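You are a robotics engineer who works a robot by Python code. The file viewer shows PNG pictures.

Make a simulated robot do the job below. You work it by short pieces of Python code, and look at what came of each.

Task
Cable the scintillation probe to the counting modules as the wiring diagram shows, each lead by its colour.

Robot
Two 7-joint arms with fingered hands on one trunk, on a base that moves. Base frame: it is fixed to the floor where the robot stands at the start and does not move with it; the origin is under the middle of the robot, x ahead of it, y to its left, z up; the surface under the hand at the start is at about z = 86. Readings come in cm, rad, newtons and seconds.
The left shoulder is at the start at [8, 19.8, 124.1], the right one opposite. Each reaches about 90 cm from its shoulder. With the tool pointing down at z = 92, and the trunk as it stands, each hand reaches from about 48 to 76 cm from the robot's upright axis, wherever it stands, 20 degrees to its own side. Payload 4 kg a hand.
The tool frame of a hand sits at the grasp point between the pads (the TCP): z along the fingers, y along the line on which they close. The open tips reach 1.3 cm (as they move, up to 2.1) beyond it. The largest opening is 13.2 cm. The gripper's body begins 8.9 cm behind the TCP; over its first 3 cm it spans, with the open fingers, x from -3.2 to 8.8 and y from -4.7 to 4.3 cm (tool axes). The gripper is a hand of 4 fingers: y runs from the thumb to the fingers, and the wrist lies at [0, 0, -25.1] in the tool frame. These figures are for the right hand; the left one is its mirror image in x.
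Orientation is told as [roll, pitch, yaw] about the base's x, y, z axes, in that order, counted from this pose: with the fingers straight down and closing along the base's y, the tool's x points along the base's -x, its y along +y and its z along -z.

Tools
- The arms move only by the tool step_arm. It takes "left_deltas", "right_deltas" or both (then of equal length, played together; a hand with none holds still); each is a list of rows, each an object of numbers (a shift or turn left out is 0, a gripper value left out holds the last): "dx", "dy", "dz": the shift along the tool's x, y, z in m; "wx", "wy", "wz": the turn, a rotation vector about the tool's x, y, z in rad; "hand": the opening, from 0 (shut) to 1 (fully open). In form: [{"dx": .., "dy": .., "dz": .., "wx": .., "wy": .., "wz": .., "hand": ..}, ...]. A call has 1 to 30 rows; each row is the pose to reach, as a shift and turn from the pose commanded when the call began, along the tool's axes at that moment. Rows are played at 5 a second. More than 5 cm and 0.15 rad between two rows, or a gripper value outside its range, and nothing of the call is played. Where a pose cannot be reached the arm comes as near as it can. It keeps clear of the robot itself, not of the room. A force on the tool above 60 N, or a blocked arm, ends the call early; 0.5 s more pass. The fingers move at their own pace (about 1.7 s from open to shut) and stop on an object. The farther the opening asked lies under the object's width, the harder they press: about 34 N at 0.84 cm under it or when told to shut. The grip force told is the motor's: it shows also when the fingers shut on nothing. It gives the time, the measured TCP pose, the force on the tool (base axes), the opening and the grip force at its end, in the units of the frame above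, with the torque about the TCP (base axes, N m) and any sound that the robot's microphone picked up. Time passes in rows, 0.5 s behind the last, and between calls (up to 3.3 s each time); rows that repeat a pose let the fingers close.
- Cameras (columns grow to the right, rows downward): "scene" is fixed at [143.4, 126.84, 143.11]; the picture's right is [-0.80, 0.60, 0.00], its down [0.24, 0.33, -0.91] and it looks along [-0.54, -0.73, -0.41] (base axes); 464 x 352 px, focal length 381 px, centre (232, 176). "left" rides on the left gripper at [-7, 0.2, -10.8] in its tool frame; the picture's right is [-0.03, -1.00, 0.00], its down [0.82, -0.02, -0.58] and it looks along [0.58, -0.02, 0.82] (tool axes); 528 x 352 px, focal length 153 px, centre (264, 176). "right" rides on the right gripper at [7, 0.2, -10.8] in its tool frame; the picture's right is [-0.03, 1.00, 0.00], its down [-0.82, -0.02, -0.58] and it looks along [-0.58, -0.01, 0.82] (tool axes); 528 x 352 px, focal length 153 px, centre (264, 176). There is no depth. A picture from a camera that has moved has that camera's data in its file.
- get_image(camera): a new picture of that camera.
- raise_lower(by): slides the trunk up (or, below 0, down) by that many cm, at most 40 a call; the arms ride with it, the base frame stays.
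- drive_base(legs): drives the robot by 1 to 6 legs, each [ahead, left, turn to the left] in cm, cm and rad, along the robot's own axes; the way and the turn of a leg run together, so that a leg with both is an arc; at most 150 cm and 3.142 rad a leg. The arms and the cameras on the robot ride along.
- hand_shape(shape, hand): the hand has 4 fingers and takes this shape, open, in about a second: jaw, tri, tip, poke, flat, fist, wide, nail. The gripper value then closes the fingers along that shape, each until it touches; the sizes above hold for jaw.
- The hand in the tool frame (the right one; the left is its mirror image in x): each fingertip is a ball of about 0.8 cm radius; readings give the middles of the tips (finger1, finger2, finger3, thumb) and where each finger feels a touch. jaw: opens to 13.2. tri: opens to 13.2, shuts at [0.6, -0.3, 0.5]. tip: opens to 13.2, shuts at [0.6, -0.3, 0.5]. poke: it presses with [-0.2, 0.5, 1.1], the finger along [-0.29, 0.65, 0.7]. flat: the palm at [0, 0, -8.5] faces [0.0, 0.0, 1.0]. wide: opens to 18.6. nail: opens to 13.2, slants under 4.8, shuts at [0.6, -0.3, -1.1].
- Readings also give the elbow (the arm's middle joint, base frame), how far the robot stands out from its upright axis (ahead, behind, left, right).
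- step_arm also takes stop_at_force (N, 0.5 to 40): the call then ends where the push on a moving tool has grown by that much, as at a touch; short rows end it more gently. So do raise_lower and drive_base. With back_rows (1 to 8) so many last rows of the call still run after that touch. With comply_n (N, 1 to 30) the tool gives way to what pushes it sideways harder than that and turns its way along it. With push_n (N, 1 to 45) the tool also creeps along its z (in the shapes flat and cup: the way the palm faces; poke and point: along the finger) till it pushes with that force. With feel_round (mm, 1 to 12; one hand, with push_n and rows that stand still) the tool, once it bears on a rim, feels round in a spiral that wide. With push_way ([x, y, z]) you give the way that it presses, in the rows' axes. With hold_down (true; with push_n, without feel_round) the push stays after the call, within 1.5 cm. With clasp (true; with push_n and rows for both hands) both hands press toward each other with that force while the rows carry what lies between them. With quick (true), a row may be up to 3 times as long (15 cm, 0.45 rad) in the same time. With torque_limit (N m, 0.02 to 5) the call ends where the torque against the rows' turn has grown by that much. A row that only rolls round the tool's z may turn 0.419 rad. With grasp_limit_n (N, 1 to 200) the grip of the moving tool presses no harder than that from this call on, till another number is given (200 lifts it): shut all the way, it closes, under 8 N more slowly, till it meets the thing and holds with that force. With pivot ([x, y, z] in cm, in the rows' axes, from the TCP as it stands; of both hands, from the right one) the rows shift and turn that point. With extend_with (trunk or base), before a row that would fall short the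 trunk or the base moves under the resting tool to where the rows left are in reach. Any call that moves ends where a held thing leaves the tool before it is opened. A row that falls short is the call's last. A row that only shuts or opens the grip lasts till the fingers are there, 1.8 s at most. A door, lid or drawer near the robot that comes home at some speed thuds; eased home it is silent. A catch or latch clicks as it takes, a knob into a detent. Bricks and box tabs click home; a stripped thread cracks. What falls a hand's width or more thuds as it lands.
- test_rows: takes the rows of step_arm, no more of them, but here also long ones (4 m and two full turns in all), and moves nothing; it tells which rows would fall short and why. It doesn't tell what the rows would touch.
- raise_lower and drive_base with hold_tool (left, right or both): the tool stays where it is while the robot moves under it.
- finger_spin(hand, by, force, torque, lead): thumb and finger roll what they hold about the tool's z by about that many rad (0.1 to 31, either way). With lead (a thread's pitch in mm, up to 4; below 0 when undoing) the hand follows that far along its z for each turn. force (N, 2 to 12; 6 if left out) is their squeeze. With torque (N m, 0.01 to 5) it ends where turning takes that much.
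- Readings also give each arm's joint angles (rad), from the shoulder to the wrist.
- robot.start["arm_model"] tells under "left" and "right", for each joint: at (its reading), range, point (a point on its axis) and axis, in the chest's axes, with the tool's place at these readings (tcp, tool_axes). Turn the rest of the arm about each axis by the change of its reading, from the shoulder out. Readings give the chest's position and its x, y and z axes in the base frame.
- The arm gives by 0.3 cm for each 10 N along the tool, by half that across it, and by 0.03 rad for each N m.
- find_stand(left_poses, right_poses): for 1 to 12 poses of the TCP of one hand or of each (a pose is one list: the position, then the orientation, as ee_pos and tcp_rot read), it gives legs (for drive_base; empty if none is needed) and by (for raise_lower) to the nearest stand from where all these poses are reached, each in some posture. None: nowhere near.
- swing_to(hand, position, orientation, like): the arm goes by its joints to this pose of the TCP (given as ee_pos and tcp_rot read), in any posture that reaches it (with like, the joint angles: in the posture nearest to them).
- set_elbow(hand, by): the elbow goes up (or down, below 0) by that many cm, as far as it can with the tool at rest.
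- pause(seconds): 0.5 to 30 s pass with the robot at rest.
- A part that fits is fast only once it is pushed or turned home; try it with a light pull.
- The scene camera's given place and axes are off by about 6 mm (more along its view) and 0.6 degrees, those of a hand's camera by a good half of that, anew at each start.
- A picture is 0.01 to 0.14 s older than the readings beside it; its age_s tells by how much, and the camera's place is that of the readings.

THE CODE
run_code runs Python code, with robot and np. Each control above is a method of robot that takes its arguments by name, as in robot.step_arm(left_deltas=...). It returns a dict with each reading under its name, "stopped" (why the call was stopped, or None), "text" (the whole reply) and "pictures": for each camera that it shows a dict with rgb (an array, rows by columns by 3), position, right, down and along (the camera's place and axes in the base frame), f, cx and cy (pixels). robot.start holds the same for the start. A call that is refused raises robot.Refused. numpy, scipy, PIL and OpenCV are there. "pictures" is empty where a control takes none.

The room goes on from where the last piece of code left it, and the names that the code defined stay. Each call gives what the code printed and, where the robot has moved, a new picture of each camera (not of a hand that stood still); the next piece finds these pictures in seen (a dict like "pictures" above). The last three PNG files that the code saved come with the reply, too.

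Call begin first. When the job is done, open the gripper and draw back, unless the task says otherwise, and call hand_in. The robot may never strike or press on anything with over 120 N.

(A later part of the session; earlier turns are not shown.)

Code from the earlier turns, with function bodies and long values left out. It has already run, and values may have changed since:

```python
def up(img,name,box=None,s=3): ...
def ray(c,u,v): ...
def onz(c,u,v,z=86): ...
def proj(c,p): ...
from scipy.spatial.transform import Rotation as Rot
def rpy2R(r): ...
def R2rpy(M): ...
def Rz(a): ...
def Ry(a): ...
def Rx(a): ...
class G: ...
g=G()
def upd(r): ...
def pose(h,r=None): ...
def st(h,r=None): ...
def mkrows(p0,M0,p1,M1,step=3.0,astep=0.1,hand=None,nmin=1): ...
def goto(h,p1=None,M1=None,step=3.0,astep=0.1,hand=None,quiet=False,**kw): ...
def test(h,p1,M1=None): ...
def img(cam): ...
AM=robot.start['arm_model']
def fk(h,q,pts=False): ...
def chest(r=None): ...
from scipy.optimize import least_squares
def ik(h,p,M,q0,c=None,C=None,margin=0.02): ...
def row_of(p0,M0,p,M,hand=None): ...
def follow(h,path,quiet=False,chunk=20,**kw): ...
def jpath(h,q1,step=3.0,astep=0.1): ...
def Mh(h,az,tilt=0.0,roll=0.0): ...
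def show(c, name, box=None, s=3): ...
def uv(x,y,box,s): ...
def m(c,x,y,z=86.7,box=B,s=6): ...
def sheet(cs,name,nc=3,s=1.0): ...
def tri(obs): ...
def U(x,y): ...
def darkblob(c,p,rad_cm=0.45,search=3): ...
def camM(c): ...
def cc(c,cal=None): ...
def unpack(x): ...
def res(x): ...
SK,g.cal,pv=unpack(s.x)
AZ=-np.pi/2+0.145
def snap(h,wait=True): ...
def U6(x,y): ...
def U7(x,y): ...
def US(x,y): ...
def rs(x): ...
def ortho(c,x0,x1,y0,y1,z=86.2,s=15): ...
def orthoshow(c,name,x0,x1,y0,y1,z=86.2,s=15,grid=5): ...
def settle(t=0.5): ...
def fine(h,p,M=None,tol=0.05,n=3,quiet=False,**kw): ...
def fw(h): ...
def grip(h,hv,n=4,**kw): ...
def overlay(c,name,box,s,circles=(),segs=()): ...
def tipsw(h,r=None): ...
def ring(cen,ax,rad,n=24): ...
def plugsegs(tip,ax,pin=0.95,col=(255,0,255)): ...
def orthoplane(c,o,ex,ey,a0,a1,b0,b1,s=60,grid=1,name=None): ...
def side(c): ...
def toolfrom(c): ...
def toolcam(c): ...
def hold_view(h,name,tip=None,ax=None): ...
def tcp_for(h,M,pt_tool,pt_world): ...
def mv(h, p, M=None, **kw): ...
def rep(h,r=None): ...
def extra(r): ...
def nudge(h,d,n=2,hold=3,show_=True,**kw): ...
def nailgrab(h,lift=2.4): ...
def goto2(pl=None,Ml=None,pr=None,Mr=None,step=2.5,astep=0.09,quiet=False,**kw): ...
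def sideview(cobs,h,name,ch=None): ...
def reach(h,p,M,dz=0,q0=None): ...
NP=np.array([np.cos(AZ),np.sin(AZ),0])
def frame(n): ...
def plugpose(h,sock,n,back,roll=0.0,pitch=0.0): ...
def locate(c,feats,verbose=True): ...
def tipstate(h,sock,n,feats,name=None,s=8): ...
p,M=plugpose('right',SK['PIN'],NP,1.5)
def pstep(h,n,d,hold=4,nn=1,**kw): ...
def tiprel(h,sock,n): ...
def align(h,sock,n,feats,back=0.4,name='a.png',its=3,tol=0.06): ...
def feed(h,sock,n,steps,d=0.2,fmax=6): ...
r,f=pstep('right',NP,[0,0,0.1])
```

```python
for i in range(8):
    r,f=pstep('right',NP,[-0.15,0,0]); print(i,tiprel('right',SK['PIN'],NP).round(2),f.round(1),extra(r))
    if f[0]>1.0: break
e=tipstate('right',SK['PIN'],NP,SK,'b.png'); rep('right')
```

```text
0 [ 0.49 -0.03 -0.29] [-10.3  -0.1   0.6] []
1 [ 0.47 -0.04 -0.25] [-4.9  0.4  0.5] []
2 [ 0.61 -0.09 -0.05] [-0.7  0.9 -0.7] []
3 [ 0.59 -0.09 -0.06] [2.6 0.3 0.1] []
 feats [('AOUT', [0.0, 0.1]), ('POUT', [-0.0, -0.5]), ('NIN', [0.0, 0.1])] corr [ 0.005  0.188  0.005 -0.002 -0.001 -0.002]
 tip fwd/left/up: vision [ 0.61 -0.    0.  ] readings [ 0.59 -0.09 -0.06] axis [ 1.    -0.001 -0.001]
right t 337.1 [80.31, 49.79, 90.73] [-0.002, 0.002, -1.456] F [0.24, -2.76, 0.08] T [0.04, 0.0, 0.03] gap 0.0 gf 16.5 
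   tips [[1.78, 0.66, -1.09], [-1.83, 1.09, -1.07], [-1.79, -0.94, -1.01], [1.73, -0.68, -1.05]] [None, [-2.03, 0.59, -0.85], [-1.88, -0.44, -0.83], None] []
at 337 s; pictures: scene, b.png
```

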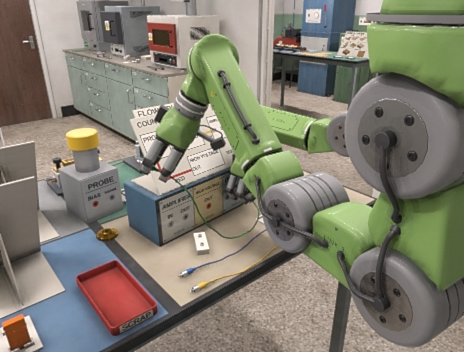

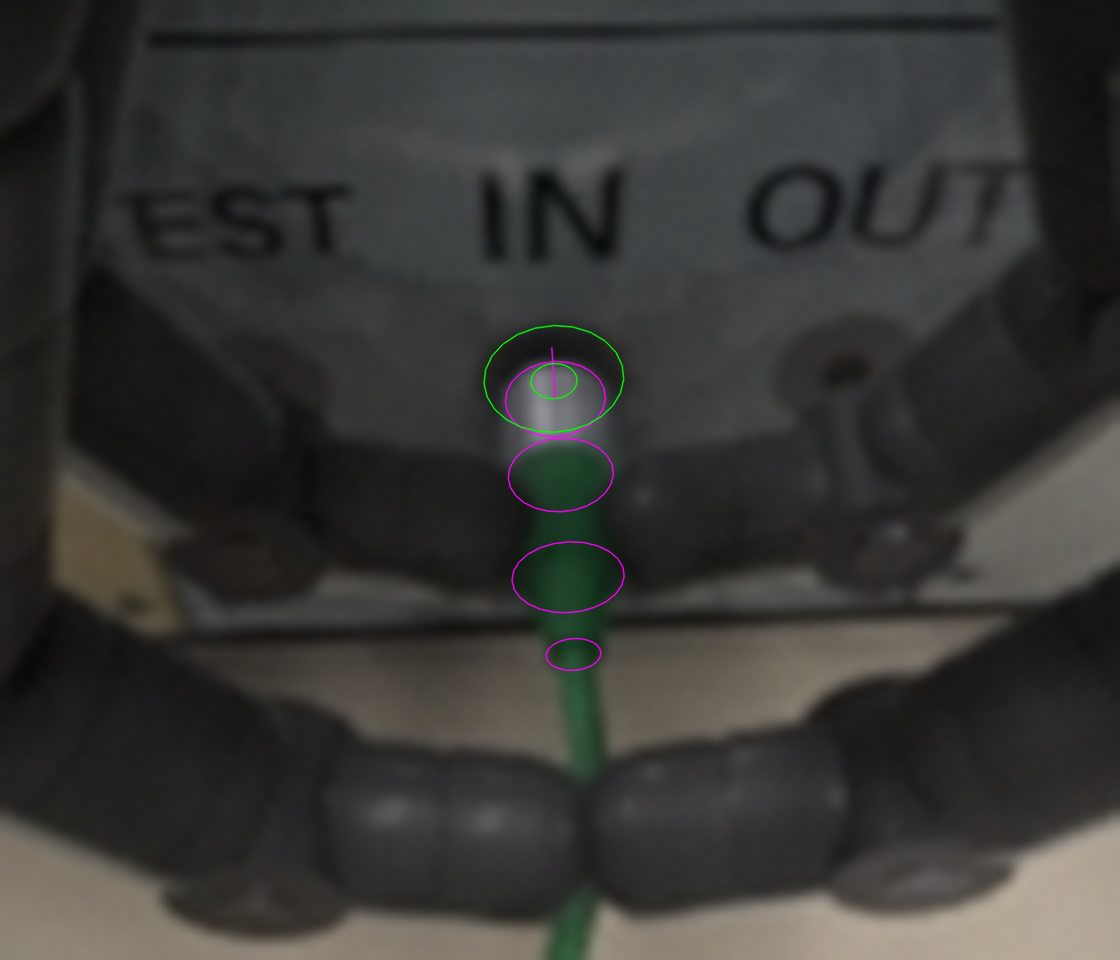

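```python
r=upd(robot.step_arm(right_deltas=[{'hand':0.0}]*4,grasp_limit_n=24)); rep('right')
r,f=pstep('right',NP,[0.5,0,0],nn=3); print(tiprel('right',SK['PIN'],NP).round(2),f.round(1),extra(r))
feed('right',SK['PIN'],NP,7,0.15,18)
e=tipstate('right',SK['PIN'],NP,SK,'b.png'); rep('right')
```

```text
right t 338.0 [80.32, 49.81, 90.74] [-0.004, 0.004, -1.456] F [0.55, -3.09, -0.43] T [0.07, 0.05, -0.01] gap 0.0 gf 24.2 
   tips [[1.82, 0.54, -1.02], [-1.75, 1.05, -1.23], [-1.81, -0.98, -1.25], [1.78, -0.55, -1.01]] [None, [-1.94, 0.53, -0.74], [-1.93, -0.58, -0.85], None] []
[ 0.58 -0.06 -0.23] [-10.3   0.3   0.1] []
0 tip [ 0.82 -0.09 -0.34] F [-8.9  0.1  1. ] gf 23.7 []
1 tip [ 0.87 -0.04 -0.16] F [-8.8 -0.5  0.5] gf 23.8 ['heard: snap']
2 tip [ 0.99 -0.08 -0.27] F [-10.8  -0.6   0.9] gf 24.0 []
3 tip [ 1.01 -0.08 -0.27] F [-14.3  -0.6   1.6] gf 23.9 []
4 tip [ 1.07 -0.07 -0.27] F [-18.1   0.9   3. ] gf 24.4 []
 feats [('AOUT', [-0.1, 0.1]), ('HV', [0.2, -0.1]), ('NIN', [-0.0, -0.0])] corr [-0.165  0.043  0.024 -0.001  0.    -0.001]
 tip fwd/left/up: vision [ 1.13 -0.01 -0.13] readings [ 1.07 -0.07 -0.27] axis [ 1.    -0.001 -0.001]
right t 345.5 [80.41, 49.32, 90.52] [-0.002, 0.002, -1.458] F [-1.6, 18.83, 3.15] T [-0.26, -0.04, 0.05] gap 0.0 gf 24.3 
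   tips [[1.82, 0.54, -1.02], [-1.75, 1.05, -1.23], [-1.81, -0.98, -1.25], [1.78, -0.55, -1.01]] [None, [-1.89, 0.57, -0.87], [-1.83, -0.48, -0.92], None] []
at 346 s; pictures: scene, right, b.png
```

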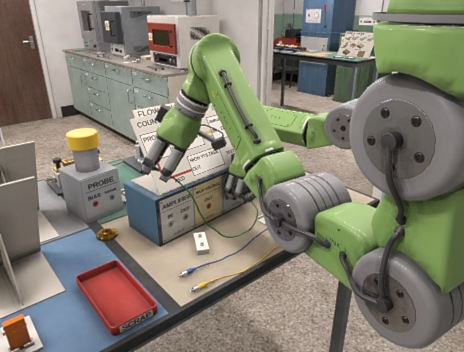

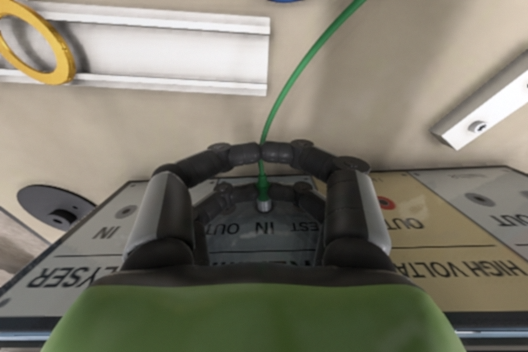

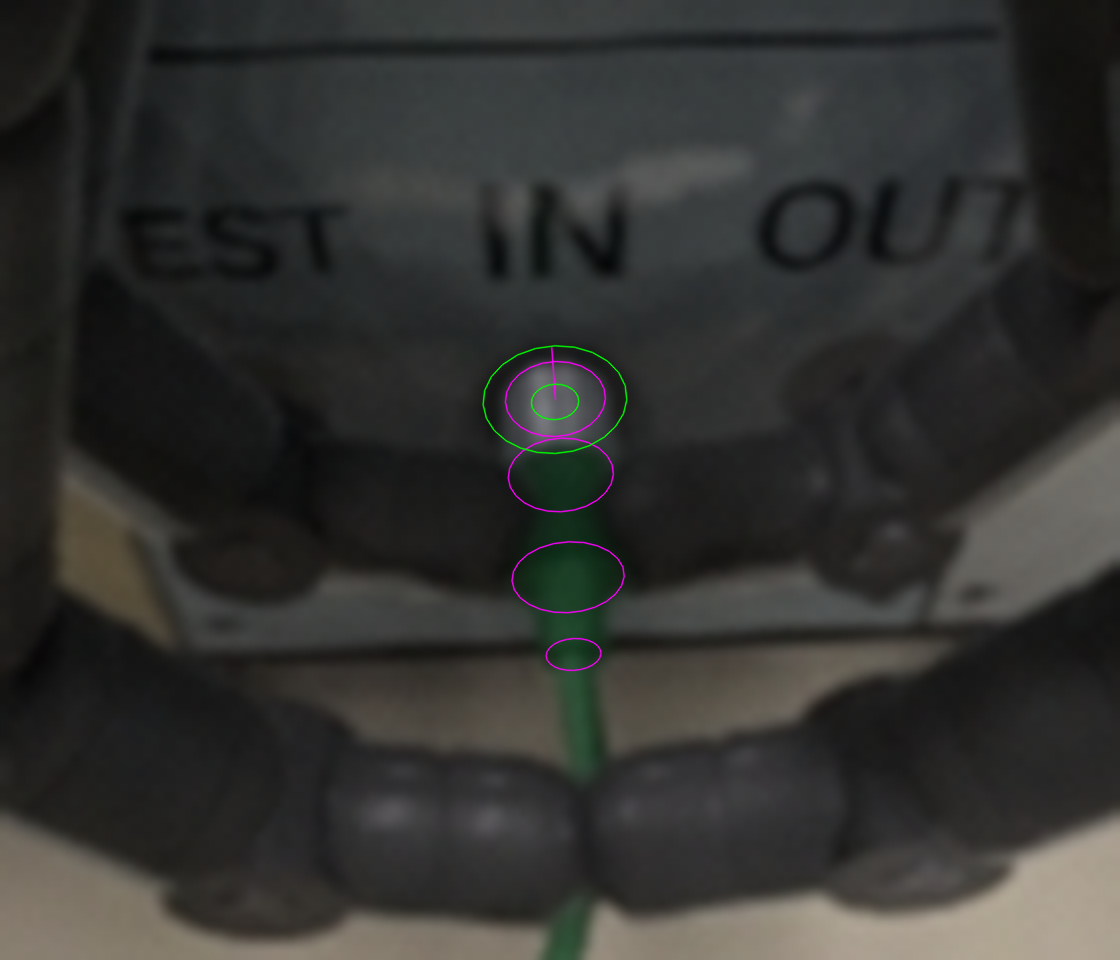

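```python
def unload(h,sock,n,pull=2.5):
    for i in range(10):
        r,f=pstep(h,n,[0,0,0],hold=3) if i==0 else pstep(h,n,[-min(0.25,max(0.07,(pull-f[0])/35)),np.clip(f[1]/60,-.05,.05),np.clip(f[2]/60,-.05,.05)],hold=3)
        print(' unload',tiprel(h,sock,n).round(2),f.round(1),extra(r))
        if f[0]>pull-0.7: break
    r,f=pstep(h,n,[f[0]/35,0,0],hold=3); print(' rest',tiprel(h,sock,n).round(2),f.round(1),extra(r))
unload('right',SK['PIN'],NP)
r=upd(robot.step_arm(right_deltas=[{'hand':0.19}]*4)); rep('right')
pstep('right',NP,[-0.5,0,2.5],nn=4,hold=0)
pstep('right',NP,[-3,0,3],nn=3,hold=0)
c=snap('right'); show(c,'a.png',(164,100,364,280),6)
```

```text
unload [ 1.07 -0.07 -0.27] [-19.1   1.    3.6] []
 unload [ 1.06 -0.06 -0.24] [-13.6   0.1   1.3] []
 unload [ 0.83 -0.06 -0.19] [-5.2  0.8 -0.6] []
 unload [ 0.79 -0.05 -0.15] [ 0.9  0.3 -2. ] []
 unload [ 0.78 -0.05 -0.16] [ 2.6 -0.3 -0.9] []
 rest [ 0.78 -0.05 -0.16] [ 2.5 -0.2 -1.1] []
right t 352.5 [80.28, 49.49, 90.72] [-0.002, -0.001, -1.456] F [-0.12, -0.66, 0.02] T [-0.01, 0.0, -0.03] gap 2.55 gf 0.0 
   tips [[1.75, 2.08, -0.9], [-1.78, 2.16, -1.11], [-1.78, -2.07, -1.04], [1.78, -2.03, -0.99]] None []
at 356 s; pictures: scene, right, a.png
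```

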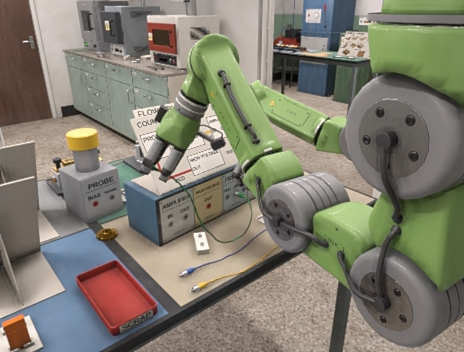

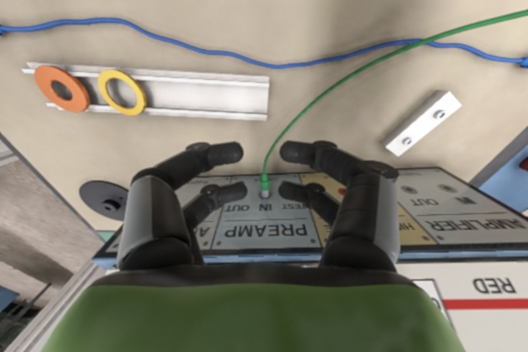

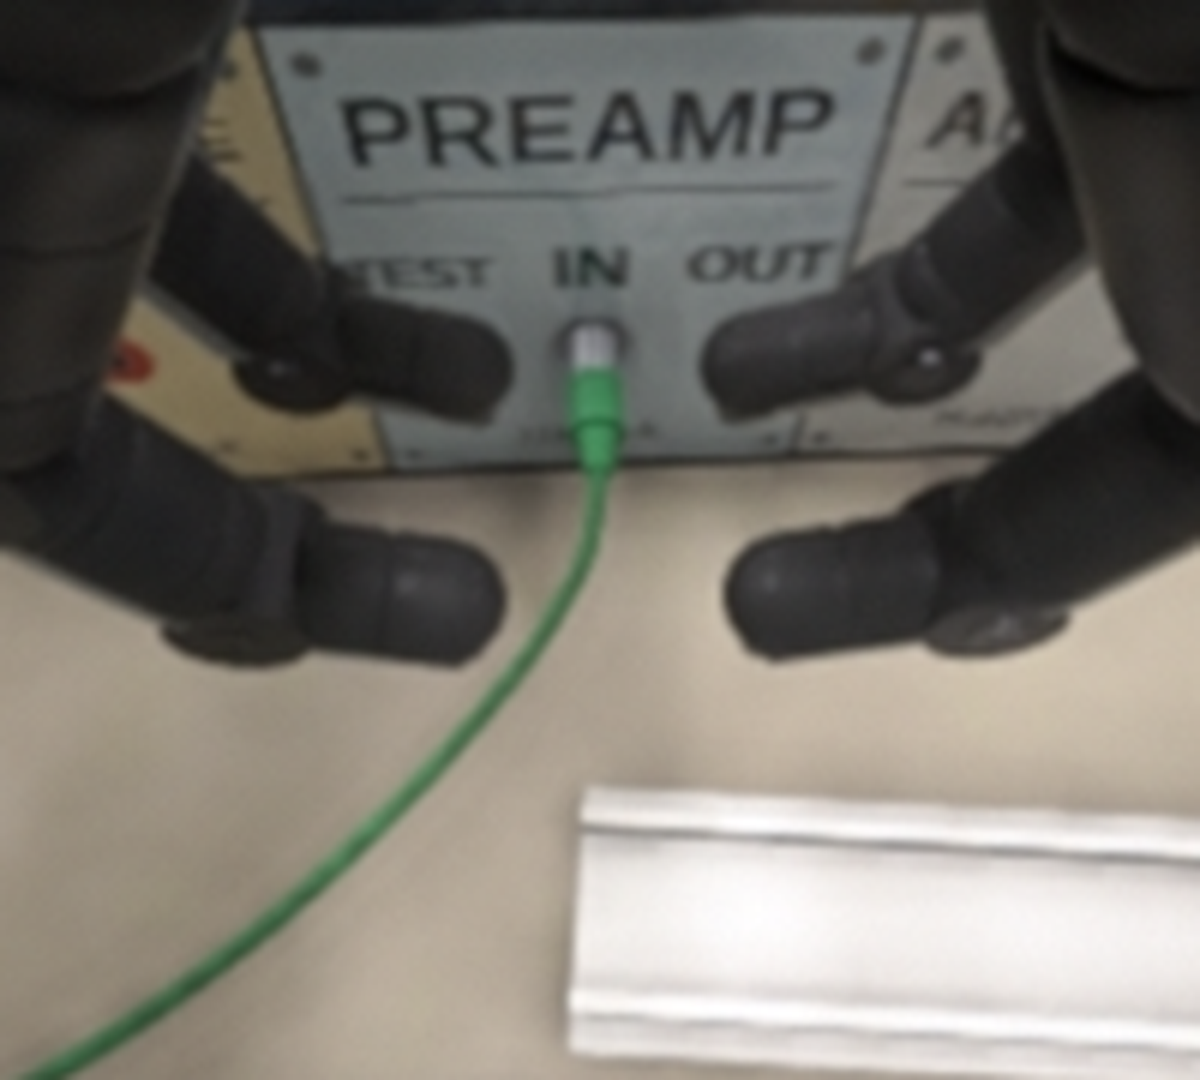

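```python
r=goto('right',[72,56,100],Mh('right',AZ+0.7,0.3),quiet=True)
r=goto('right',[72,52,94.5],Mh('right',AZ+np.pi/2-0.15,0.5))
c=snap('right'); c=locate(c,{k:SK[k] for k in SK if k!='PIN'})
overlay(c,'a.png',(150,100,310,220),8,[],plugsegs(SK['PIN']+0.95*NP,NP)+[(ring(SK['PIN'],NP,0.85),(0,255,0))]);
r=goto('right',[74,58,102],Mh('right',AZ+np.pi/2,0.6),quiet=True)
r=goto('right',[88,66,112],Mh('right',AZ+np.pi/2-0.2,1.0))
c=snap('right'); show(c,'b.png',(164,40,364,240),6); g.cLh=c; g.pLh=pose('left')
```

```text
right t 360.7 p [71.85, 52.07, 94.43] rot [0.005, -0.495, -0.011] F [1.1, -0.3, -0.2] T [0.03, -0.03, 0.02] gap 2.54 gf 0.0 stop None
  err [-0.15  0.07 -0.07] 0.008 q [0.213, 0.621, 0.627, 0.468, 2.855, 2.213, -0.852]
 feats [('AOUT', [-0.2, -0.1]), ('NIN', [0.0, 0.0])] corr [ 0.011 -0.023 -0.205 -0.001  0.002 -0.001]
right t 364.2 p [83.44, 63.34, 108.75] rot [-0.011, -0.851, 0.021] F [0.4, 1.2, 0.9] T [-0.01, 0.02, 0.03] gap 2.54 gf 0.1 stop None
  err [-4.56 -2.66 -3.25] 0.164 q [0.155, 0.168, 0.955, 1.093, 2.876, 2.833, -0.82]
at 365 s; pictures: scene, right, a.png, b.png
```

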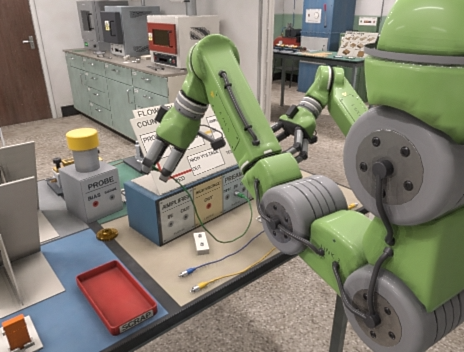

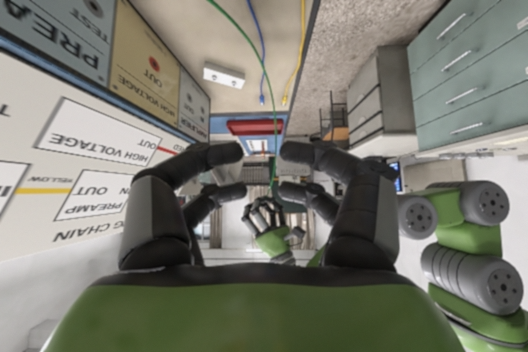

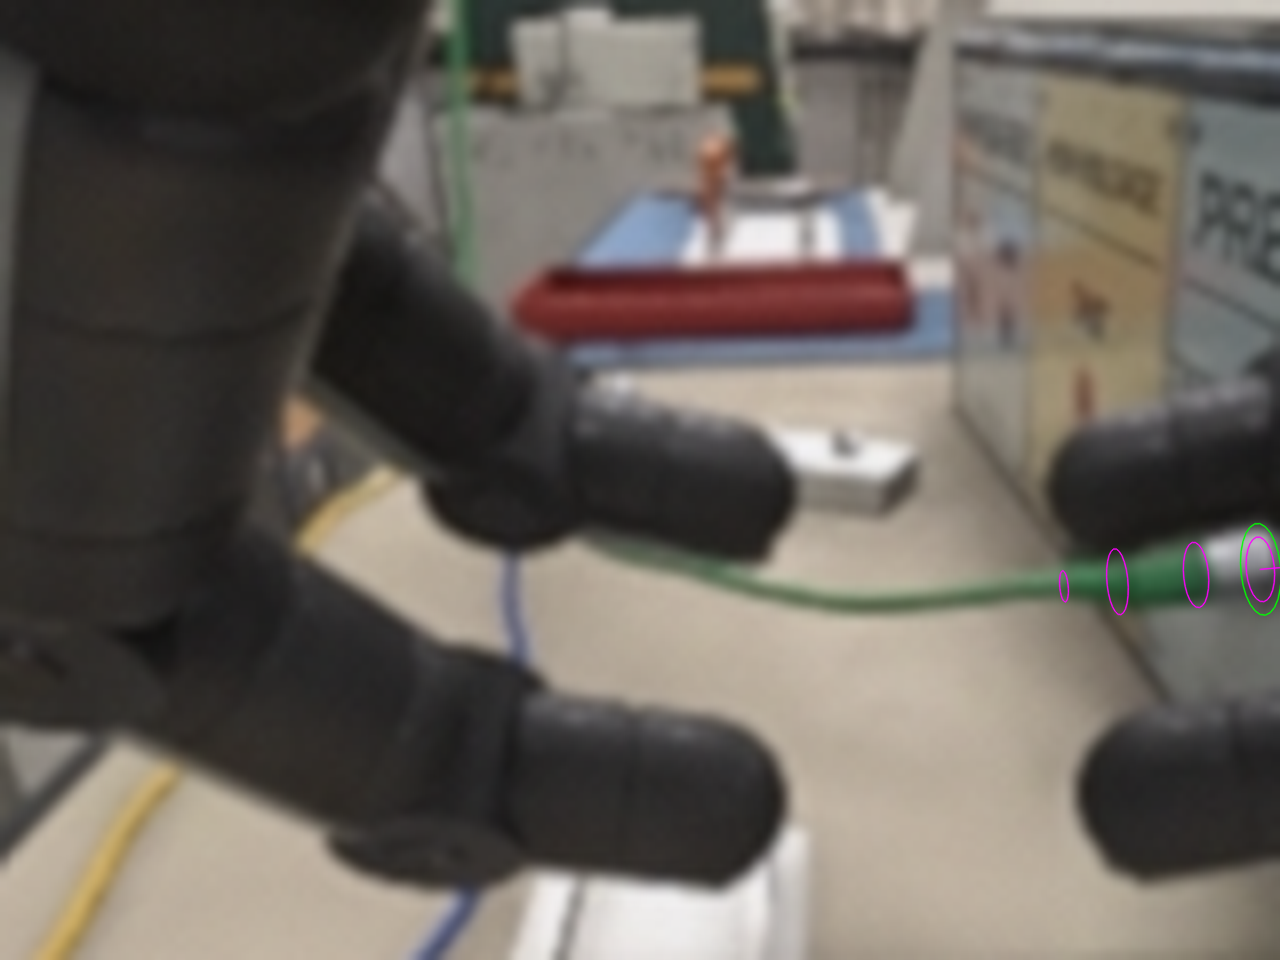

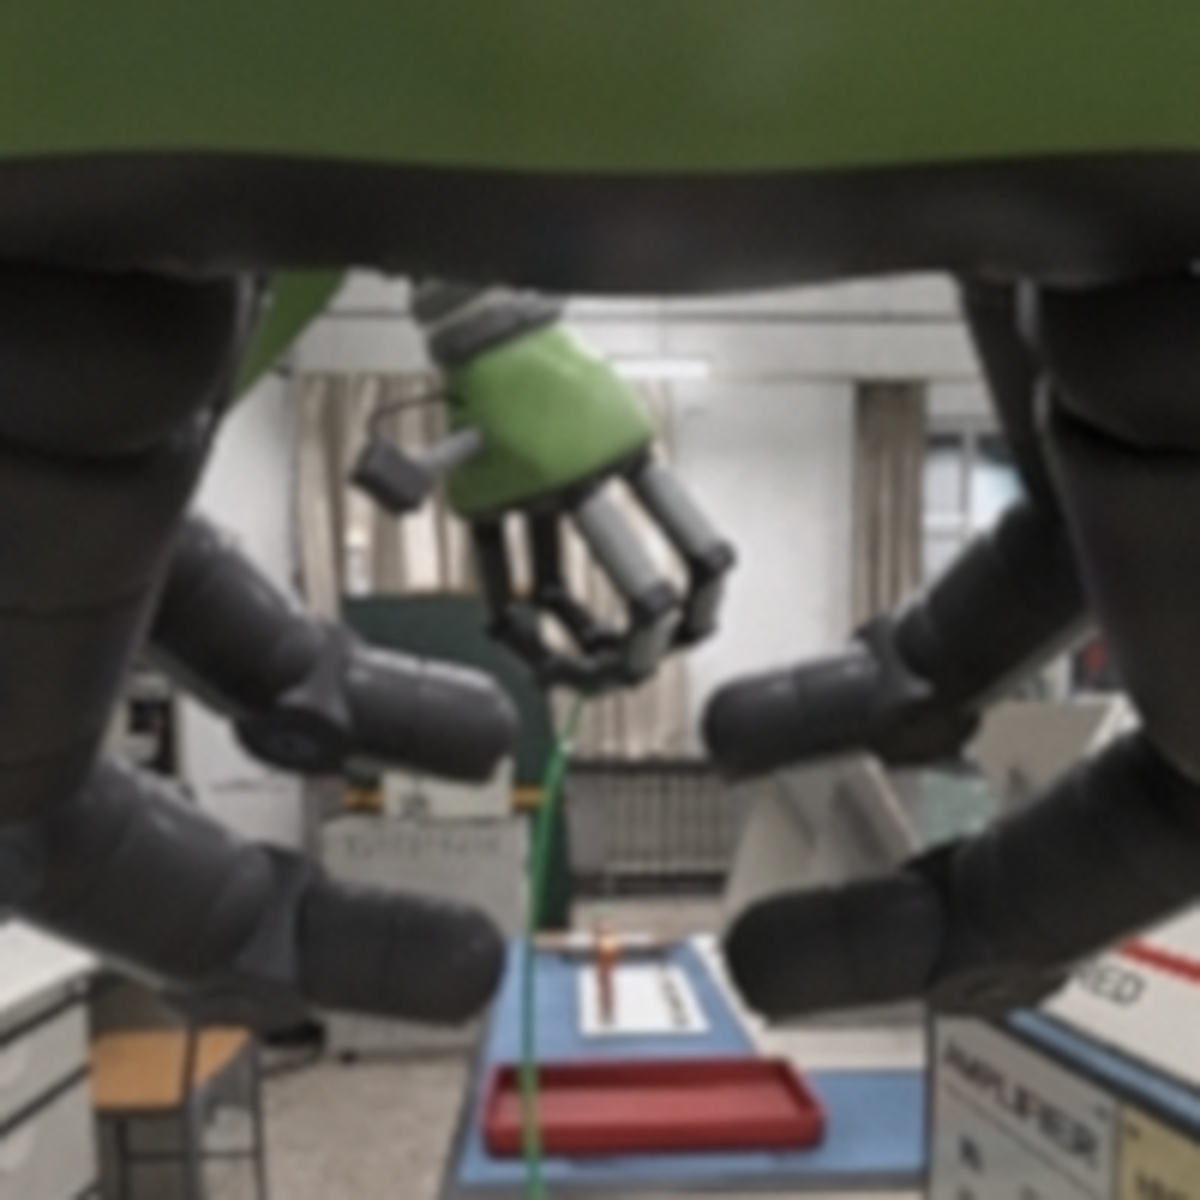

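```python
cp=cc(dict(g.pl[0],h='left'))
for u,v in [(150,62),(378,58)]: print('leg',onz(cp,u,v,0).round(1))
def obox(c0,ex,lx,ly,z0,z1):
    ex=np.array([ex[0],ex[1],0.]); ex/=np.linalg.norm(ex); ey=np.cross([0,0,1.],ex)
    cen=np.array([c0[0],c0[1],0])+ex*lx/2+ey*ly/2+[0,0,(z0+z1)/2]
    return ('box',cen,np.array([ex,ey,[0,0,1.]]),np.array([abs(lx)/2,abs(ly)/2,(z1-z0)/2]))
e1=np.array([-np.cos(0.145),-np.sin(0.145)])
def slab(p0,p1,p3,th=0.3):
    p0,p1,p3=map(lambda a:np.array(a,float),(p0,p1,p3)); a=p1-p0; b=p3-p0; la=np.linalg.norm(a); a/=la; b-=a*(a@b); lb=np.linalg.norm(b); b/=lb
    return ('box',p0+a*la/2+b*lb/2,np.array([a,b,np.cross(a,b)]),np.array([la/2,lb/2,th]))
OBS={'crate':obox((108.8,49.45),e1,45,15.2,86,100),
 'cardbase':obox((107.2,47.9),e1,42,12.5,100,100.4),
 'card':slab((107.1,47.8,100.2),(65.5,41.7,100.2),(108.7,38.6,118)),
 'probe':obox((120.3,25.9),(-np.cos(.18),-np.sin(.18)),12,12,86,100.3),
 'tube':('cyl',np.array([115.7,19.3]),4.3,100,111.5),
 'card2':obox((133.3,52),(0,-1),20,40,86,113),
 'card3':obox((132,26),(0,-1),22,40,86,113),
 'gear':('cyl',np.array([117.8,35.3]),2.8,86,87.6),
 'tray':obox((119.5,71),(0,-1),22,12,86,88.5),
 'block':obox((104.2,58),(-0.41,-0.91),8.6,3.6,86,88.7),
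 'table':obox((41,72),(0,-1),90,160,80,86)}
def sdist(o,P_):
    if o[0]=='box':
        q=np.abs((P_-o[1])@o[2].T)-o[3]; return np.linalg.norm(np.clip(q,0,None),axis=-1)+np.minimum(q.max(-1),0)
    q=np.stack([np.linalg.norm(P_[...,:2]-o[1],axis=-1)-o[2],np.abs(P_[...,2]-(o[3]+o[4])/2)-(o[4]-o[3])/2],-1)
    return np.linalg.norm(np.clip(q,0,None),axis=-1)+np.minimum(q.max(-1),0)
def handsph(h,op=0.0):
    f=fw(h)[0]; L=[]
    for x in (1.8,-1.8):
        for s in (1,-1):
            for (y,z,r_),n in [((1.1+op,-1.1,0.8),'tip'),((2.2+op,-1.4,0.8),'dist'),((3.3+op,-1.7,1.0),'dip'),((4.3+op,-3.1,1.0),'mid'),((5.3+op*.8,-4.6,1.2),'pip'),((4.3+op*.4,-7,1.4),'prox'),((3,-10,1.7),'palm')]:
                L.append((n,[x,s*y,z],r_))
    L+=[('cam',[-7.6*f,0,-11.4],1.9),('brk',[-5*f,0,-12],1.0),('palm',[0,0,-12.5],4.0),('neck',[0,0,-17],3.4),('wr',[0,0,-21],4.2),('wr',[0,0,-25.1],5.0)]
    return L
def clear(h,p,M,q=None,cC=None,op=0.0,skip=()):
    L=[(n,p+M@np.array(t),r_) for n,t,r_ in handsph(h,op)]
    if q is not None:
        c,C=cC or chest(); pts_=c+fk(h,q,True)[2]@C.T
        for i,(a,b) in enumerate([(1,2),(2,3),(3,4),(4,5)]):
            for s in np.linspace(0,1,5): L.append((f'link{a}',pts_[a]*(1-s)+pts_[b]*s,6.5 if a<3 else 5.5))
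    Pn=np.array([l[1] for l in L]); Rn=np.array([l[2] for l in L]); out=[]
    for k,o in OBS.items():
        if k in skip: continue
        d=sdist(o,Pn)-Rn; i=d.argmin(); out.append((round(float(d[i]),1),k,L[i][0]))
    return sorted(out)[:3]
SK2={'BIAS':np.array([116.8,25.2,91.5]),'SIG':np.array([111.4,24.2,91.5])}
NQ=np.array([np.sin(0.18),-np.cos(0.18),0])
def chest_at(x,y,hd,z): return np.array([x+0.3*np.cos(hd),y+0.3*np.sin(hd),z]),Rz(hd)
for roll in (-0.6,0.6):
    p,M=plugpose('left',SK2['SIG'],NQ,0,roll); print(roll,p.round(1),(p-25.1*M[:,2]).round(1))
for bx,by,z in [(102,102,128),(102,102,122),(102,105,125),(98,102,125)]:
    cC=chest_at(bx,by,-np.pi/2,z); print(bx,by,z)
    for back,roll in [(-0.95,0.5),(-0.95,0.6),(1.5,0.6)]:
        p,M=plugpose('left',SK2['SIG'],NQ,back,-roll)
        if (p-25*M[:,2])[0]<p[0]: p,M=plugpose('left',SK2['SIG'],NQ,back,roll)
        q,e=ik('left',p,M,np.array([0,0.5,0.6,0.6,2.2,2.3,0.8]),*cC); print('  ',back,roll,q.round(2),round(e,2),clear('left',p,M,q,cC))
```

```text
leg [48.5 64.2  0. ]
leg [172.1  69.3  -0. ]
-0.6 [110.   28.9  90.8] [123.6  33.1 111.4]
0.6 [111.   29.1  90.8] [ 96.8  28.3 111.4]
102 102 128
   -0.95 0.5 [-0.03  1.03 -0.21  1.01  2.84  2.01  1.2 ] 4.21 [(0.9, 'probe', 'palm'), (1.4, 'crate', 'cam'), (2.3, 'tube', 'palm')]
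   -0.95 0.6 [-0.02  0.99 -0.21  1.11  2.84  2.09  1.18] 6.43 [(0.8, 'probe', 'palm'), (2.2, 'crate', 'cam'), (2.4, 'tube', 'palm')]
   1.5 0.6 [-0.01  0.93 -0.21  1.19  2.84  2.14  1.16] 5.22 [(0.1, 'crate', 'palm'), (1.8, 'cardbase', 'prox'), (2.3, 'gear', 'mid')]
102 102 122
   -0.95 0.5 [-0.01  1.12 -0.21  0.99  2.84  2.11  1.16] 2.27 [(0.9, 'probe', 'palm'), (1.4, 'crate', 'cam'), (2.3, 'tube', 'palm')]
   -0.95 0.6 [ 0.    1.07 -0.21  1.1   2.84  2.19  1.15] 4.45 [(0.8, 'probe', 'palm'), (2.2, 'crate', 'cam'), (2.4, 'tube', 'palm')]
   1.5 0.6 [ 0.01  1.01 -0.21  1.2   2.84  2.25  1.13] 3.17 [(0.1, 'crate', 'palm'), (1.8, 'cardbase', 'prox'), (2.3, 'gear', 'mid')]
102 105 125
   -0.95 0.5 [-0.04  1.14 -0.21  0.9   2.84  1.99  1.22] 5.09 [(0.9, 'probe', 'palm'), (1.4, 'crate', 'cam'), (2.3, 'tube', 'palm')]
   -0.95 0.6 [-0.02  1.09 -0.21  1.01  2.84  2.06  1.2 ] 7.14 [(0.8, 'probe', 'palm'), (2.2, 'crate', 'cam'), (2.4, 'tube', 'palm')]
   1.5 0.6 [-0.02  1.04 -0.21  1.09  2.84  2.12  1.18] 5.76 [(0.1, 'crate', 'palm'), (1.8, 'cardbase', 'prox'), (2.3, 'gear', 'mid')]
98 102 125
   -0.95 0.5 [ 0.04  1.08 -0.21  0.98  2.84  2.1   1.1 ] 3.07 [(0.9, 'probe', 'palm'), (1.4, 'crate', 'cam'), (2.3, 'tube', 'palm')]
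   -0.95 0.6 [ 0.06  1.04 -0.21  1.08  2.84  2.18  1.08] 5.25 [(0.8, 'probe', 'palm'), (2.2, 'crate', 'cam'), (2.4, 'tube', 'palm')]
   1.5 0.6 [ 0.07  0.98 -0.21  1.18  2.84  2.23  1.06] 3.94 [(0.1, 'crate', 'palm'), (1.8, 'cardbase', 'prox'), (2.3, 'gear', 'mid')]
at 365 s; pictures: none, as the robot has not moved
```

```python
def ik2(h,p,M,q0,cC,margin=0.05):
    c,C=cC; pl=C.T@(np.array(p)-c); Ml=C.T@M
    rg=np.array(AM[h]['range']); lo=rg[:,0]+margin; hi=rg[:,1]-margin
    q0=np.clip(q0,lo+1e-3,hi-1e-3)
    def f(q):
        a,B=fk(h,q); return np.r_[a-pl,30*Rot.from_matrix(B.T@Ml).as_rotvec(),0.02*(q-q0)]
    s=least_squares(f,q0,bounds=(lo,hi),max_nfev=40)
    return s.x,np.linalg.norm(s.fun[:6])
q00=np.array([0,0.5,0.6,0.6,2.4,2.3,0.8])
for roll in (0.35,0.5):
  p,M=plugpose('left',SK2['SIG'],NQ,-0.95,-roll)
  for bx in (95,102,110,116):
    for z in (112,118,124):
        cC=chest_at(bx,102,-np.pi/2,z)
        q,e=ik2('left',p,M,q00,cC)
        c,C=cC; el=c+C@fk('left',q,True)[2][3]
        print(roll,bx,z,q.round(2),round(e,2),'elbow',el.round(0),[o for o in clear('left',p,M,q,cC,skip=('probe','tube','gear'))][:2])
```

```text
0.35 95 112 [0.07 1.21 0.25 0.42 2.71 2.2  1.01] 0.0 elbow [117.  61. 108.] [(0.2, 'crate', 'cam'), (1.8, 'cardbase', 'cam')]
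0.35 95 118 [0.06 1.13 0.23 0.44 2.79 2.06 1.06] 0.0 elbow [117.  62. 111.] [(0.2, 'crate', 'cam'), (1.8, 'cardbase', 'cam')]
0.35 95 124 [ 0.06  1.21 -0.21  0.75  2.81  2.    1.08] 0.44 elbow [116.  62. 112.] [(0.2, 'crate', 'cam'), (1.8, 'cardbase', 'cam')]
0.35 102 112 [-0.05  1.21  0.25  0.43  2.72  2.15  1.14] 0.0 elbow [120.  61. 108.] [(0.2, 'crate', 'cam'), (1.8, 'cardbase', 'cam')]
0.35 102 118 [-0.05  1.12  0.23  0.45  2.8   2.02  1.19] 0.0 elbow [120.  62. 111.] [(0.2, 'crate', 'cam'), (1.8, 'cardbase', 'cam')]
0.35 102 124 [-0.05  1.2  -0.21  0.78  2.81  1.97  1.21] 0.56 elbow [120.  62. 112.] [(0.2, 'crate', 'cam'), (1.8, 'cardbase', 'cam')]
0.35 110 112 [-0.17  1.32  0.12  0.4   2.77  2.02  1.32] 0.0 elbow [124.  61. 109.] [(0.2, 'crate', 'cam'), (1.8, 'cardbase', 'cam')]
0.35 110 118 [-0.17  1.3  -0.09  0.58  2.81  1.95  1.34] 0.0 elbow [124.  61. 111.] [(0.2, 'crate', 'cam'), (1.8, 'cardbase', 'cam')]
0.35 110 124 [-0.18  1.22 -0.21  0.75  2.81  1.89  1.37] 1.29 elbow [124.  63. 112.] [(0.2, 'crate', 'cam'), (1.8, 'cardbase', 'cam')]
0.35 116 112 [-0.26  1.54 -0.21  0.47  2.81  1.9   1.45] 0.42 elbow [127.  61. 111.] [(0.2, 'crate', 'cam'), (1.8, 'cardbase', 'cam')]
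0.35 116 118 [-0.27  1.37 -0.21  0.62  2.81  1.88  1.46] 0.98 elbow [127.  62. 112.] [(0.2, 'crate', 'cam'), (1.8, 'cardbase', 'cam')]
0.35 116 124 [-0.28  1.24 -0.21  0.71  2.81  1.82  1.49] 2.23 elbow [127.  63. 113.] [(0.2, 'crate', 'cam'), (1.8, 'cardbase', 'cam')]
0.5 95 112 [ 0.12  1.33 -0.21  0.85  2.81  2.3   0.98] 0.1 elbow [118.  61. 104.] [(1.4, 'crate', 'cam'), (3.2, 'cardbase', 'cam')]
0.5 95 118 [ 0.11  1.2  -0.21  0.94  2.81  2.24  1.  ] 1.46 elbow [118.  63. 106.] [(1.4, 'crate', 'cam'), (3.2, 'cardbase', 'cam')]
0.5 95 124 [ 0.09  1.1  -0.21  0.99  2.81  2.16  1.03] 3.23 elbow [117.  64. 109.] [(1.4, 'crate', 'cam'), (3.2, 'cardbase', 'cam')]
0.5 102 112 [ 0.    1.3  -0.21  0.91  2.81  2.26  1.11] 0.23 elbow [122.  61. 103.] [(1.4, 'crate', 'cam'), (3.2, 'cardbase', 'cam')]
0.5 102 118 [-0.01  1.18 -0.21  0.99  2.81  2.2   1.13] 1.64 elbow [121.  63. 105.] [(1.4, 'crate', 'cam'), (3.2, 'cardbase', 'cam')]
0.5 102 124 [-0.02  1.08 -0.21  1.03  2.81  2.11  1.17] 3.41 elbow [121.  64. 108.] [(1.4, 'crate', 'cam'), (3.2, 'cardbase', 'cam')]
0.5 110 112 [-0.13  1.31 -0.21  0.92  2.81  2.19  1.27] 0.92 elbow [125.  62. 103.] [(1.4, 'crate', 'cam'), (3.2, 'cardbase', 'cam')]
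0.5 110 118 [-0.14  1.19 -0.21  0.99  2.81  2.12  1.3 ] 2.29 elbow [125.  63. 105.] [(1.4, 'crate', 'cam'), (3.2, 'cardbase', 'cam')]
0.5 110 124 [-0.16  1.09 -0.21  1.02  2.81  2.03  1.34] 4.0 elbow [125.  64. 108.] [(1.4, 'crate', 'cam'), (3.2, 'cardbase', 'cam')]
0.5 116 112 [-0.23  1.32 -0.21  0.89  2.81  2.1   1.4 ] 1.76 elbow [128.  62. 104.] [(1.4, 'crate', 'cam'), (2.0, 'card2', 'link3')]
0.5 116 118 [-0.24  1.21 -0.21  0.95  2.81  2.03  1.43] 3.05 elbow [128.  63. 106.] [(1.4, 'crate', 'cam'), (2.6, 'card2', 'link3')]
0.5 116 124 [-0.26  1.11 -0.21  0.98  2.81  1.94  1.47] 4.68 elbow [128.  65. 109.] [(1.4, 'crate', 'cam'), (3.2, 'card2', 'link3')]
at 365 s; pictures: none, as the robot has not moved
```

```python
for roll in (0.5,):
  p,M=plugpose('left',SK2['SIG'],NQ,-0.95,-roll)
  for bx,by in ((95,98),(95,94),(99,96),(99,92),(92,94)):
    for z in (108,112,116,120):
        cC=chest_at(bx,by,-np.pi/2,z)
        q,e=ik2('left',p,M,q00,cC,0.08)
        c,C=cC; pts_=c+fk('left',q,True)[2]@C.T
        print(roll,bx,by,z,q.round(2),round(e,2),'j3',pts_[2].round(0),'elbow',pts_[3].round(0),[o for o in clear('left',p,M,q,cC,skip=('probe','tube','gear','crate','cardbase'))][:2])
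```

```text
0.5 95 98 108 [0.13 0.92 0.61 0.56 2.7  2.49 0.89] 0.0 j3 [116.  77.  98.] elbow [118.  60. 101.] [(3.5, 'table', 'dip'), (4.2, 'tray', 'link2')]
0.5 95 98 112 [0.13 0.85 0.58 0.6  2.75 2.4  0.93] 0.0 j3 [116.  78. 101.] elbow [118.  61. 102.] [(3.5, 'table', 'dip'), (6.0, 'card2', 'link4')]
0.5 95 98 116 [0.13 0.82 0.45 0.73 2.78 2.35 0.95] 0.0 j3 [116.  78. 105.] elbow [118.  61. 103.] [(3.5, 'table', 'dip'), (6.0, 'card2', 'link4')]
0.5 95 98 120 [ 0.13  1.   -0.11  1.11  2.78  2.35  0.95] 0.0 j3 [116.  76. 111.] elbow [118.  61. 103.] [(3.5, 'table', 'dip'), (6.0, 'card2', 'link4')]
0.5 95 94 108 [0.13 0.68 0.87 0.61 2.57 2.67 0.79] 0.0 j3 [116.  76.  95.] elbow [118.  59.  98.] [(1.5, 'tray', 'link2'), (3.2, 'table', 'link1')]
0.5 95 94 112 [0.13 0.62 0.81 0.7  2.63 2.58 0.84] 0.0 j3 [116.  76.  98.] elbow [118.  59. 100.] [(3.5, 'table', 'dip'), (4.2, 'tray', 'link2')]
0.5 95 94 116 [0.13 0.58 0.72 0.79 2.69 2.49 0.88] 0.0 j3 [116.  77. 102.] elbow [118.  60. 101.] [(3.5, 'table', 'dip'), (6.0, 'card2', 'link4')]
0.5 95 94 120 [0.13 0.56 0.6  0.87 2.75 2.4  0.92] 0.0 j3 [116.  77. 106.] elbow [118.  61. 102.] [(3.5, 'table', 'dip'), (6.0, 'card2', 'link4')]
0.5 99 96 108 [0.06 0.78 0.73 0.64 2.64 2.56 0.93] 0.0 j3 [119.  76.  96.] elbow [120.  59.  99.] [(1.9, 'tray', 'link2'), (3.5, 'table', 'dip')]
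0.5 99 96 112 [0.06 0.72 0.69 0.7  2.7  2.47 0.98] 0.0 j3 [119.  77.  99.] elbow [120.  60. 100.] [(3.5, 'table', 'dip'), (4.8, 'tray', 'link2')]
0.5 99 96 116 [0.06 0.66 0.65 0.73 2.77 2.36 1.02] 0.0 j3 [119.  78. 103.] elbow [120.  61. 102.] [(3.5, 'table', 'dip'), (6.0, 'card2', 'link4')]
0.5 99 96 120 [0.06 0.7  0.38 0.94 2.78 2.34 1.03] 0.0 j3 [119.  77. 107.] elbow [120.  61. 103.] [(3.5, 'table', 'dip'), (6.0, 'card2', 'link4')]
0.5 99 92 108 [0.06 0.56 0.98 0.68 2.53 2.71 0.84] 0.0 j3 [119.  75.  94.] elbow [120.  58.  97.] [(-0.3, 'tray', 'link2'), (2.0, 'table', 'link1')]
0.5 99 92 112 [0.06 0.5  0.89 0.79 2.59 2.63 0.89] 0.0 j3 [119.  76.  97.] elbow [120.  59.  98.] [(2.6, 'tray', 'link2'), (3.5, 'table', 'dip')]
0.5 99 92 116 [0.06 0.46 0.82 0.86 2.67 2.52 0.95] 0.0 j3 [119.  77. 101.] elbow [120.  60. 100.] [(3.5, 'table', 'dip'), (4.6, 'tray', 'link2')]
0.5 99 92 120 [0.06 0.44 0.68 0.96 2.73 2.43 0.99] 0.0 j3 [119.  77. 105.] elbow [120.  60. 101.] [(3.5, 'table', 'dip'), (5.9, 'tray', 'link2')]
0.5 92 94 108 [0.19 0.7  0.88 0.56 2.57 2.68 0.72] 0.0 j3 [114.  75.  95.] elbow [117.  59.  99.] [(2.8, 'tray', 'link2'), (3.4, 'table', 'link1')]
0.5 92 94 112 [0.19 0.64 0.81 0.66 2.63 2.6  0.77] 0.0 j3 [113.  76.  99.] elbow [117.  59. 100.] [(3.5, 'table', 'dip'), (5.3, 'tray', 'link2')]
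0.5 92 94 116 [0.19 0.59 0.74 0.73 2.7  2.5  0.82] 0.0 j3 [113.  77. 102.] elbow [116.  60. 102.] [(3.5, 'table', 'dip'), (6.0, 'card', 'link3')]
0.5 92 94 120 [0.19 0.6  0.52 0.91 2.72 2.46 0.84] 0.0 j3 [113.  77. 106.] elbow [116.  60. 102.] [(3.5, 'table', 'dip'), (6.0, 'card2', 'link4')]
at 365 s; pictures: none, as the robot has not moved
```

```python
W=[([123,54,103],Mh('left',-1.1,0.3),(88.6,118,128)),([123,54,103],Mh('left',-1.1,0.3),(97,106,126)),([123,43,97],Mh('left',-1.39,0.15),(97,106,126)),
([123,43,97],Mh('left',-1.39,0.15),(97,97,122)),([120,36,94],Mh('left',-1.39,0.0,-0.1),(97,97,122)),([120,36,94],Mh('left',-1.39,0.0,-0.1),(97,94,118)),([115,32,92.5],Mh('left',-1.39,0.0,-0.35),(97,94,118))]
q=np.array(g.last['left_joint angles'])
for p,M,(bx,by,z) in W:
    cC=chest_at(bx,by,-np.pi/2,z); q,e=ik2('left',p,M,q,cC,0.03); print(p,q.round(2),round(e,2),clear('left',np.array(p),M,q,cC))
r=goto('right',[68,64,114],Mh('right',-1.3,0.55),quiet=True)
qp=np.array(g.last['right_joint angles']); qp[0]=1.15
pth=jpath('right',qp); print([p.round(0).tolist() for p,M in pth[::5]])
r=follow('right',pth); print(r['right_elbow'])
r=goto('left',[123,54,107],Mh('left',-1.1,0.3),step=1.5)
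r=upd(robot.raise_lower(by=-5)); print(r['chest position'],extra(r))
g.pv=[snap('left')]
```

```text
[123, 54, 103] [0.23 0.34 1.15 0.61 2.24 2.28 0.96] 0.0 [(5.6, 'card2', 'pip'), (10.5, 'crate', 'pip'), (11.5, 'card', 'pip')]
[123, 54, 103] [ 0.08 -0.3   1.63  0.96  1.88  2.7   0.75] 0.0 [(5.6, 'card2', 'pip'), (10.5, 'crate', 'pip'), (11.5, 'card', 'pip')]
[123, 43, 97] [0.11 0.35 1.05 0.64 2.2  2.44 0.7 ] 0.0 [(3.7, 'card2', 'pip'), (6.6, 'crate', 'pip'), (8.4, 'cardbase', 'pip')]
[123, 43, 97] [ 0.14 -0.1   1.62  0.63  2.01  2.67  0.49] 0.0 [(3.7, 'card2', 'pip'), (6.6, 'crate', 'pip'), (8.4, 'cardbase', 'pip')]
[120, 36, 94] [0.11 0.41 1.13 0.45 2.17 2.62 0.6 ] 0.0 [(3.1, 'crate', 'pip'), (4.9, 'cardbase', 'pip'), (6.1, 'card2', 'pip')]
[120, 36, 94] [0.12 0.31 1.43 0.3  2.06 2.75 0.49] 0.0 [(3.1, 'crate', 'pip'), (4.9, 'cardbase', 'pip'), (6.1, 'card2', 'pip')]
[115, 32, 92.5] [0.13 0.44 1.08 0.52 2.43 2.64 0.69] 0.0 [(0.1, 'crate', 'pip'), (2.4, 'cardbase', 'pip'), (3.8, 'probe', 'prox')]
[[65.0, 64.0, 114.0], [51.0, 68.0, 114.0], [39.0, 76.0, 114.0]]
right t 371.9 p [31.85, 84.1, 114.15] rot [0.006, -0.548, -2.248] F [-0.2, 0.9, 0.2] T [0.01, 0.03, 0.02] gap 2.54 gf 0.1 stop None
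  q [1.161, -0.267, 1.375, 1.415, 2.265, 2.676, 0.175]
[58.56, 103.89, 113.0]
left t 374.3 p [123.14, 54.07, 107.18] rot [-0.004, 0.299, 2.04] F [0.3, 0.0, -0.1] T [-0.01, -0.01, 0.05] gap 0.01 gf 15.7 stop None
  err [0.14 0.07 0.18] 0.004 q [0.162, 0.372, 1.07, 0.66, 2.234, 2.278, 0.974]
[88.82, 118.01, 128.69] []
at 376 s; pictures: scene, right, left
```

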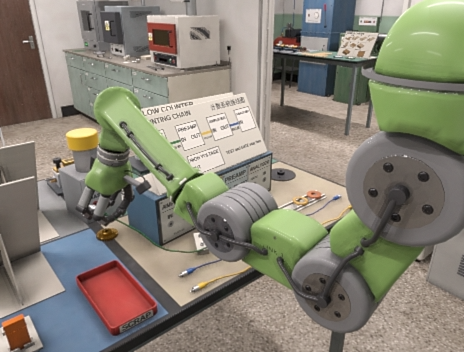

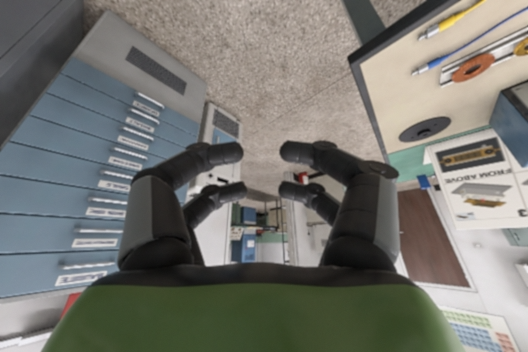

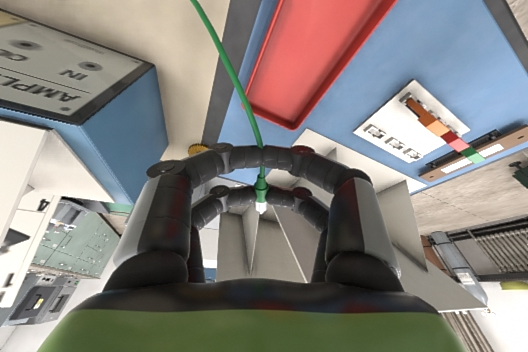

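```python
def drive_to(x,y,hd,**kw):
    x0,y0,h0=g.last['robot x, y, heading']; d=Rz(-h0)@np.array([x-x0,y-y0,0]); dh=(hd-h0+np.pi)%(2*np.pi)-np.pi
    d=Rz(-dh/2)@d if abs(dh)>0.2 else d
    r=upd(robot.drive_base(legs=[[float(d[0]),float(d[1]),float(dh)]],**kw)); print('base',r['robot x, y, heading'],'chest',r['chest position'],extra(r)); return r
up(seen['scene']['rgb'],'a.png',(90,170,270,300),7)
r=drive_to(97,106,-np.pi/2,hold_tool='left'); st('left'); print(r['left_joint angles'])
r=goto('left',[122.5,45,99],Mh('left',-1.55,0.3),step=1.0)
c=snap('left'); g.pv.append(c); show(c,'b.png',(144,40,384,240),5)
```

```text
base [96.8, 106.03, -1.572] chest [96.96, 105.69, 128.61] []
left t 379.6 p [123.15, 53.86, 102.35] rot [-0.007, 0.297, 2.038] F [-1.3, -0.5, -1.0] T [0.01, -0.02, 0.01] gap 0.01 gf 15.4 stop None
[0.075, -0.361, 1.571, 1.028, 1.984, 2.56, 0.866]
left t 382.2 p [122.53, 45.1, 98.88] rot [0.001, 0.301, 1.593] F [0.2, -1.5, -1.0] T [-0.03, -0.01, 0.03] gap 0.01 gf 16.5 stop None
  err [ 0.03  0.1  -0.12] 0.002 q [0.12, 0.023, 1.236, 0.862, 2.339, 2.293, 0.646]
at 383 s; pictures: scene, right, left, a.png, b.png
```

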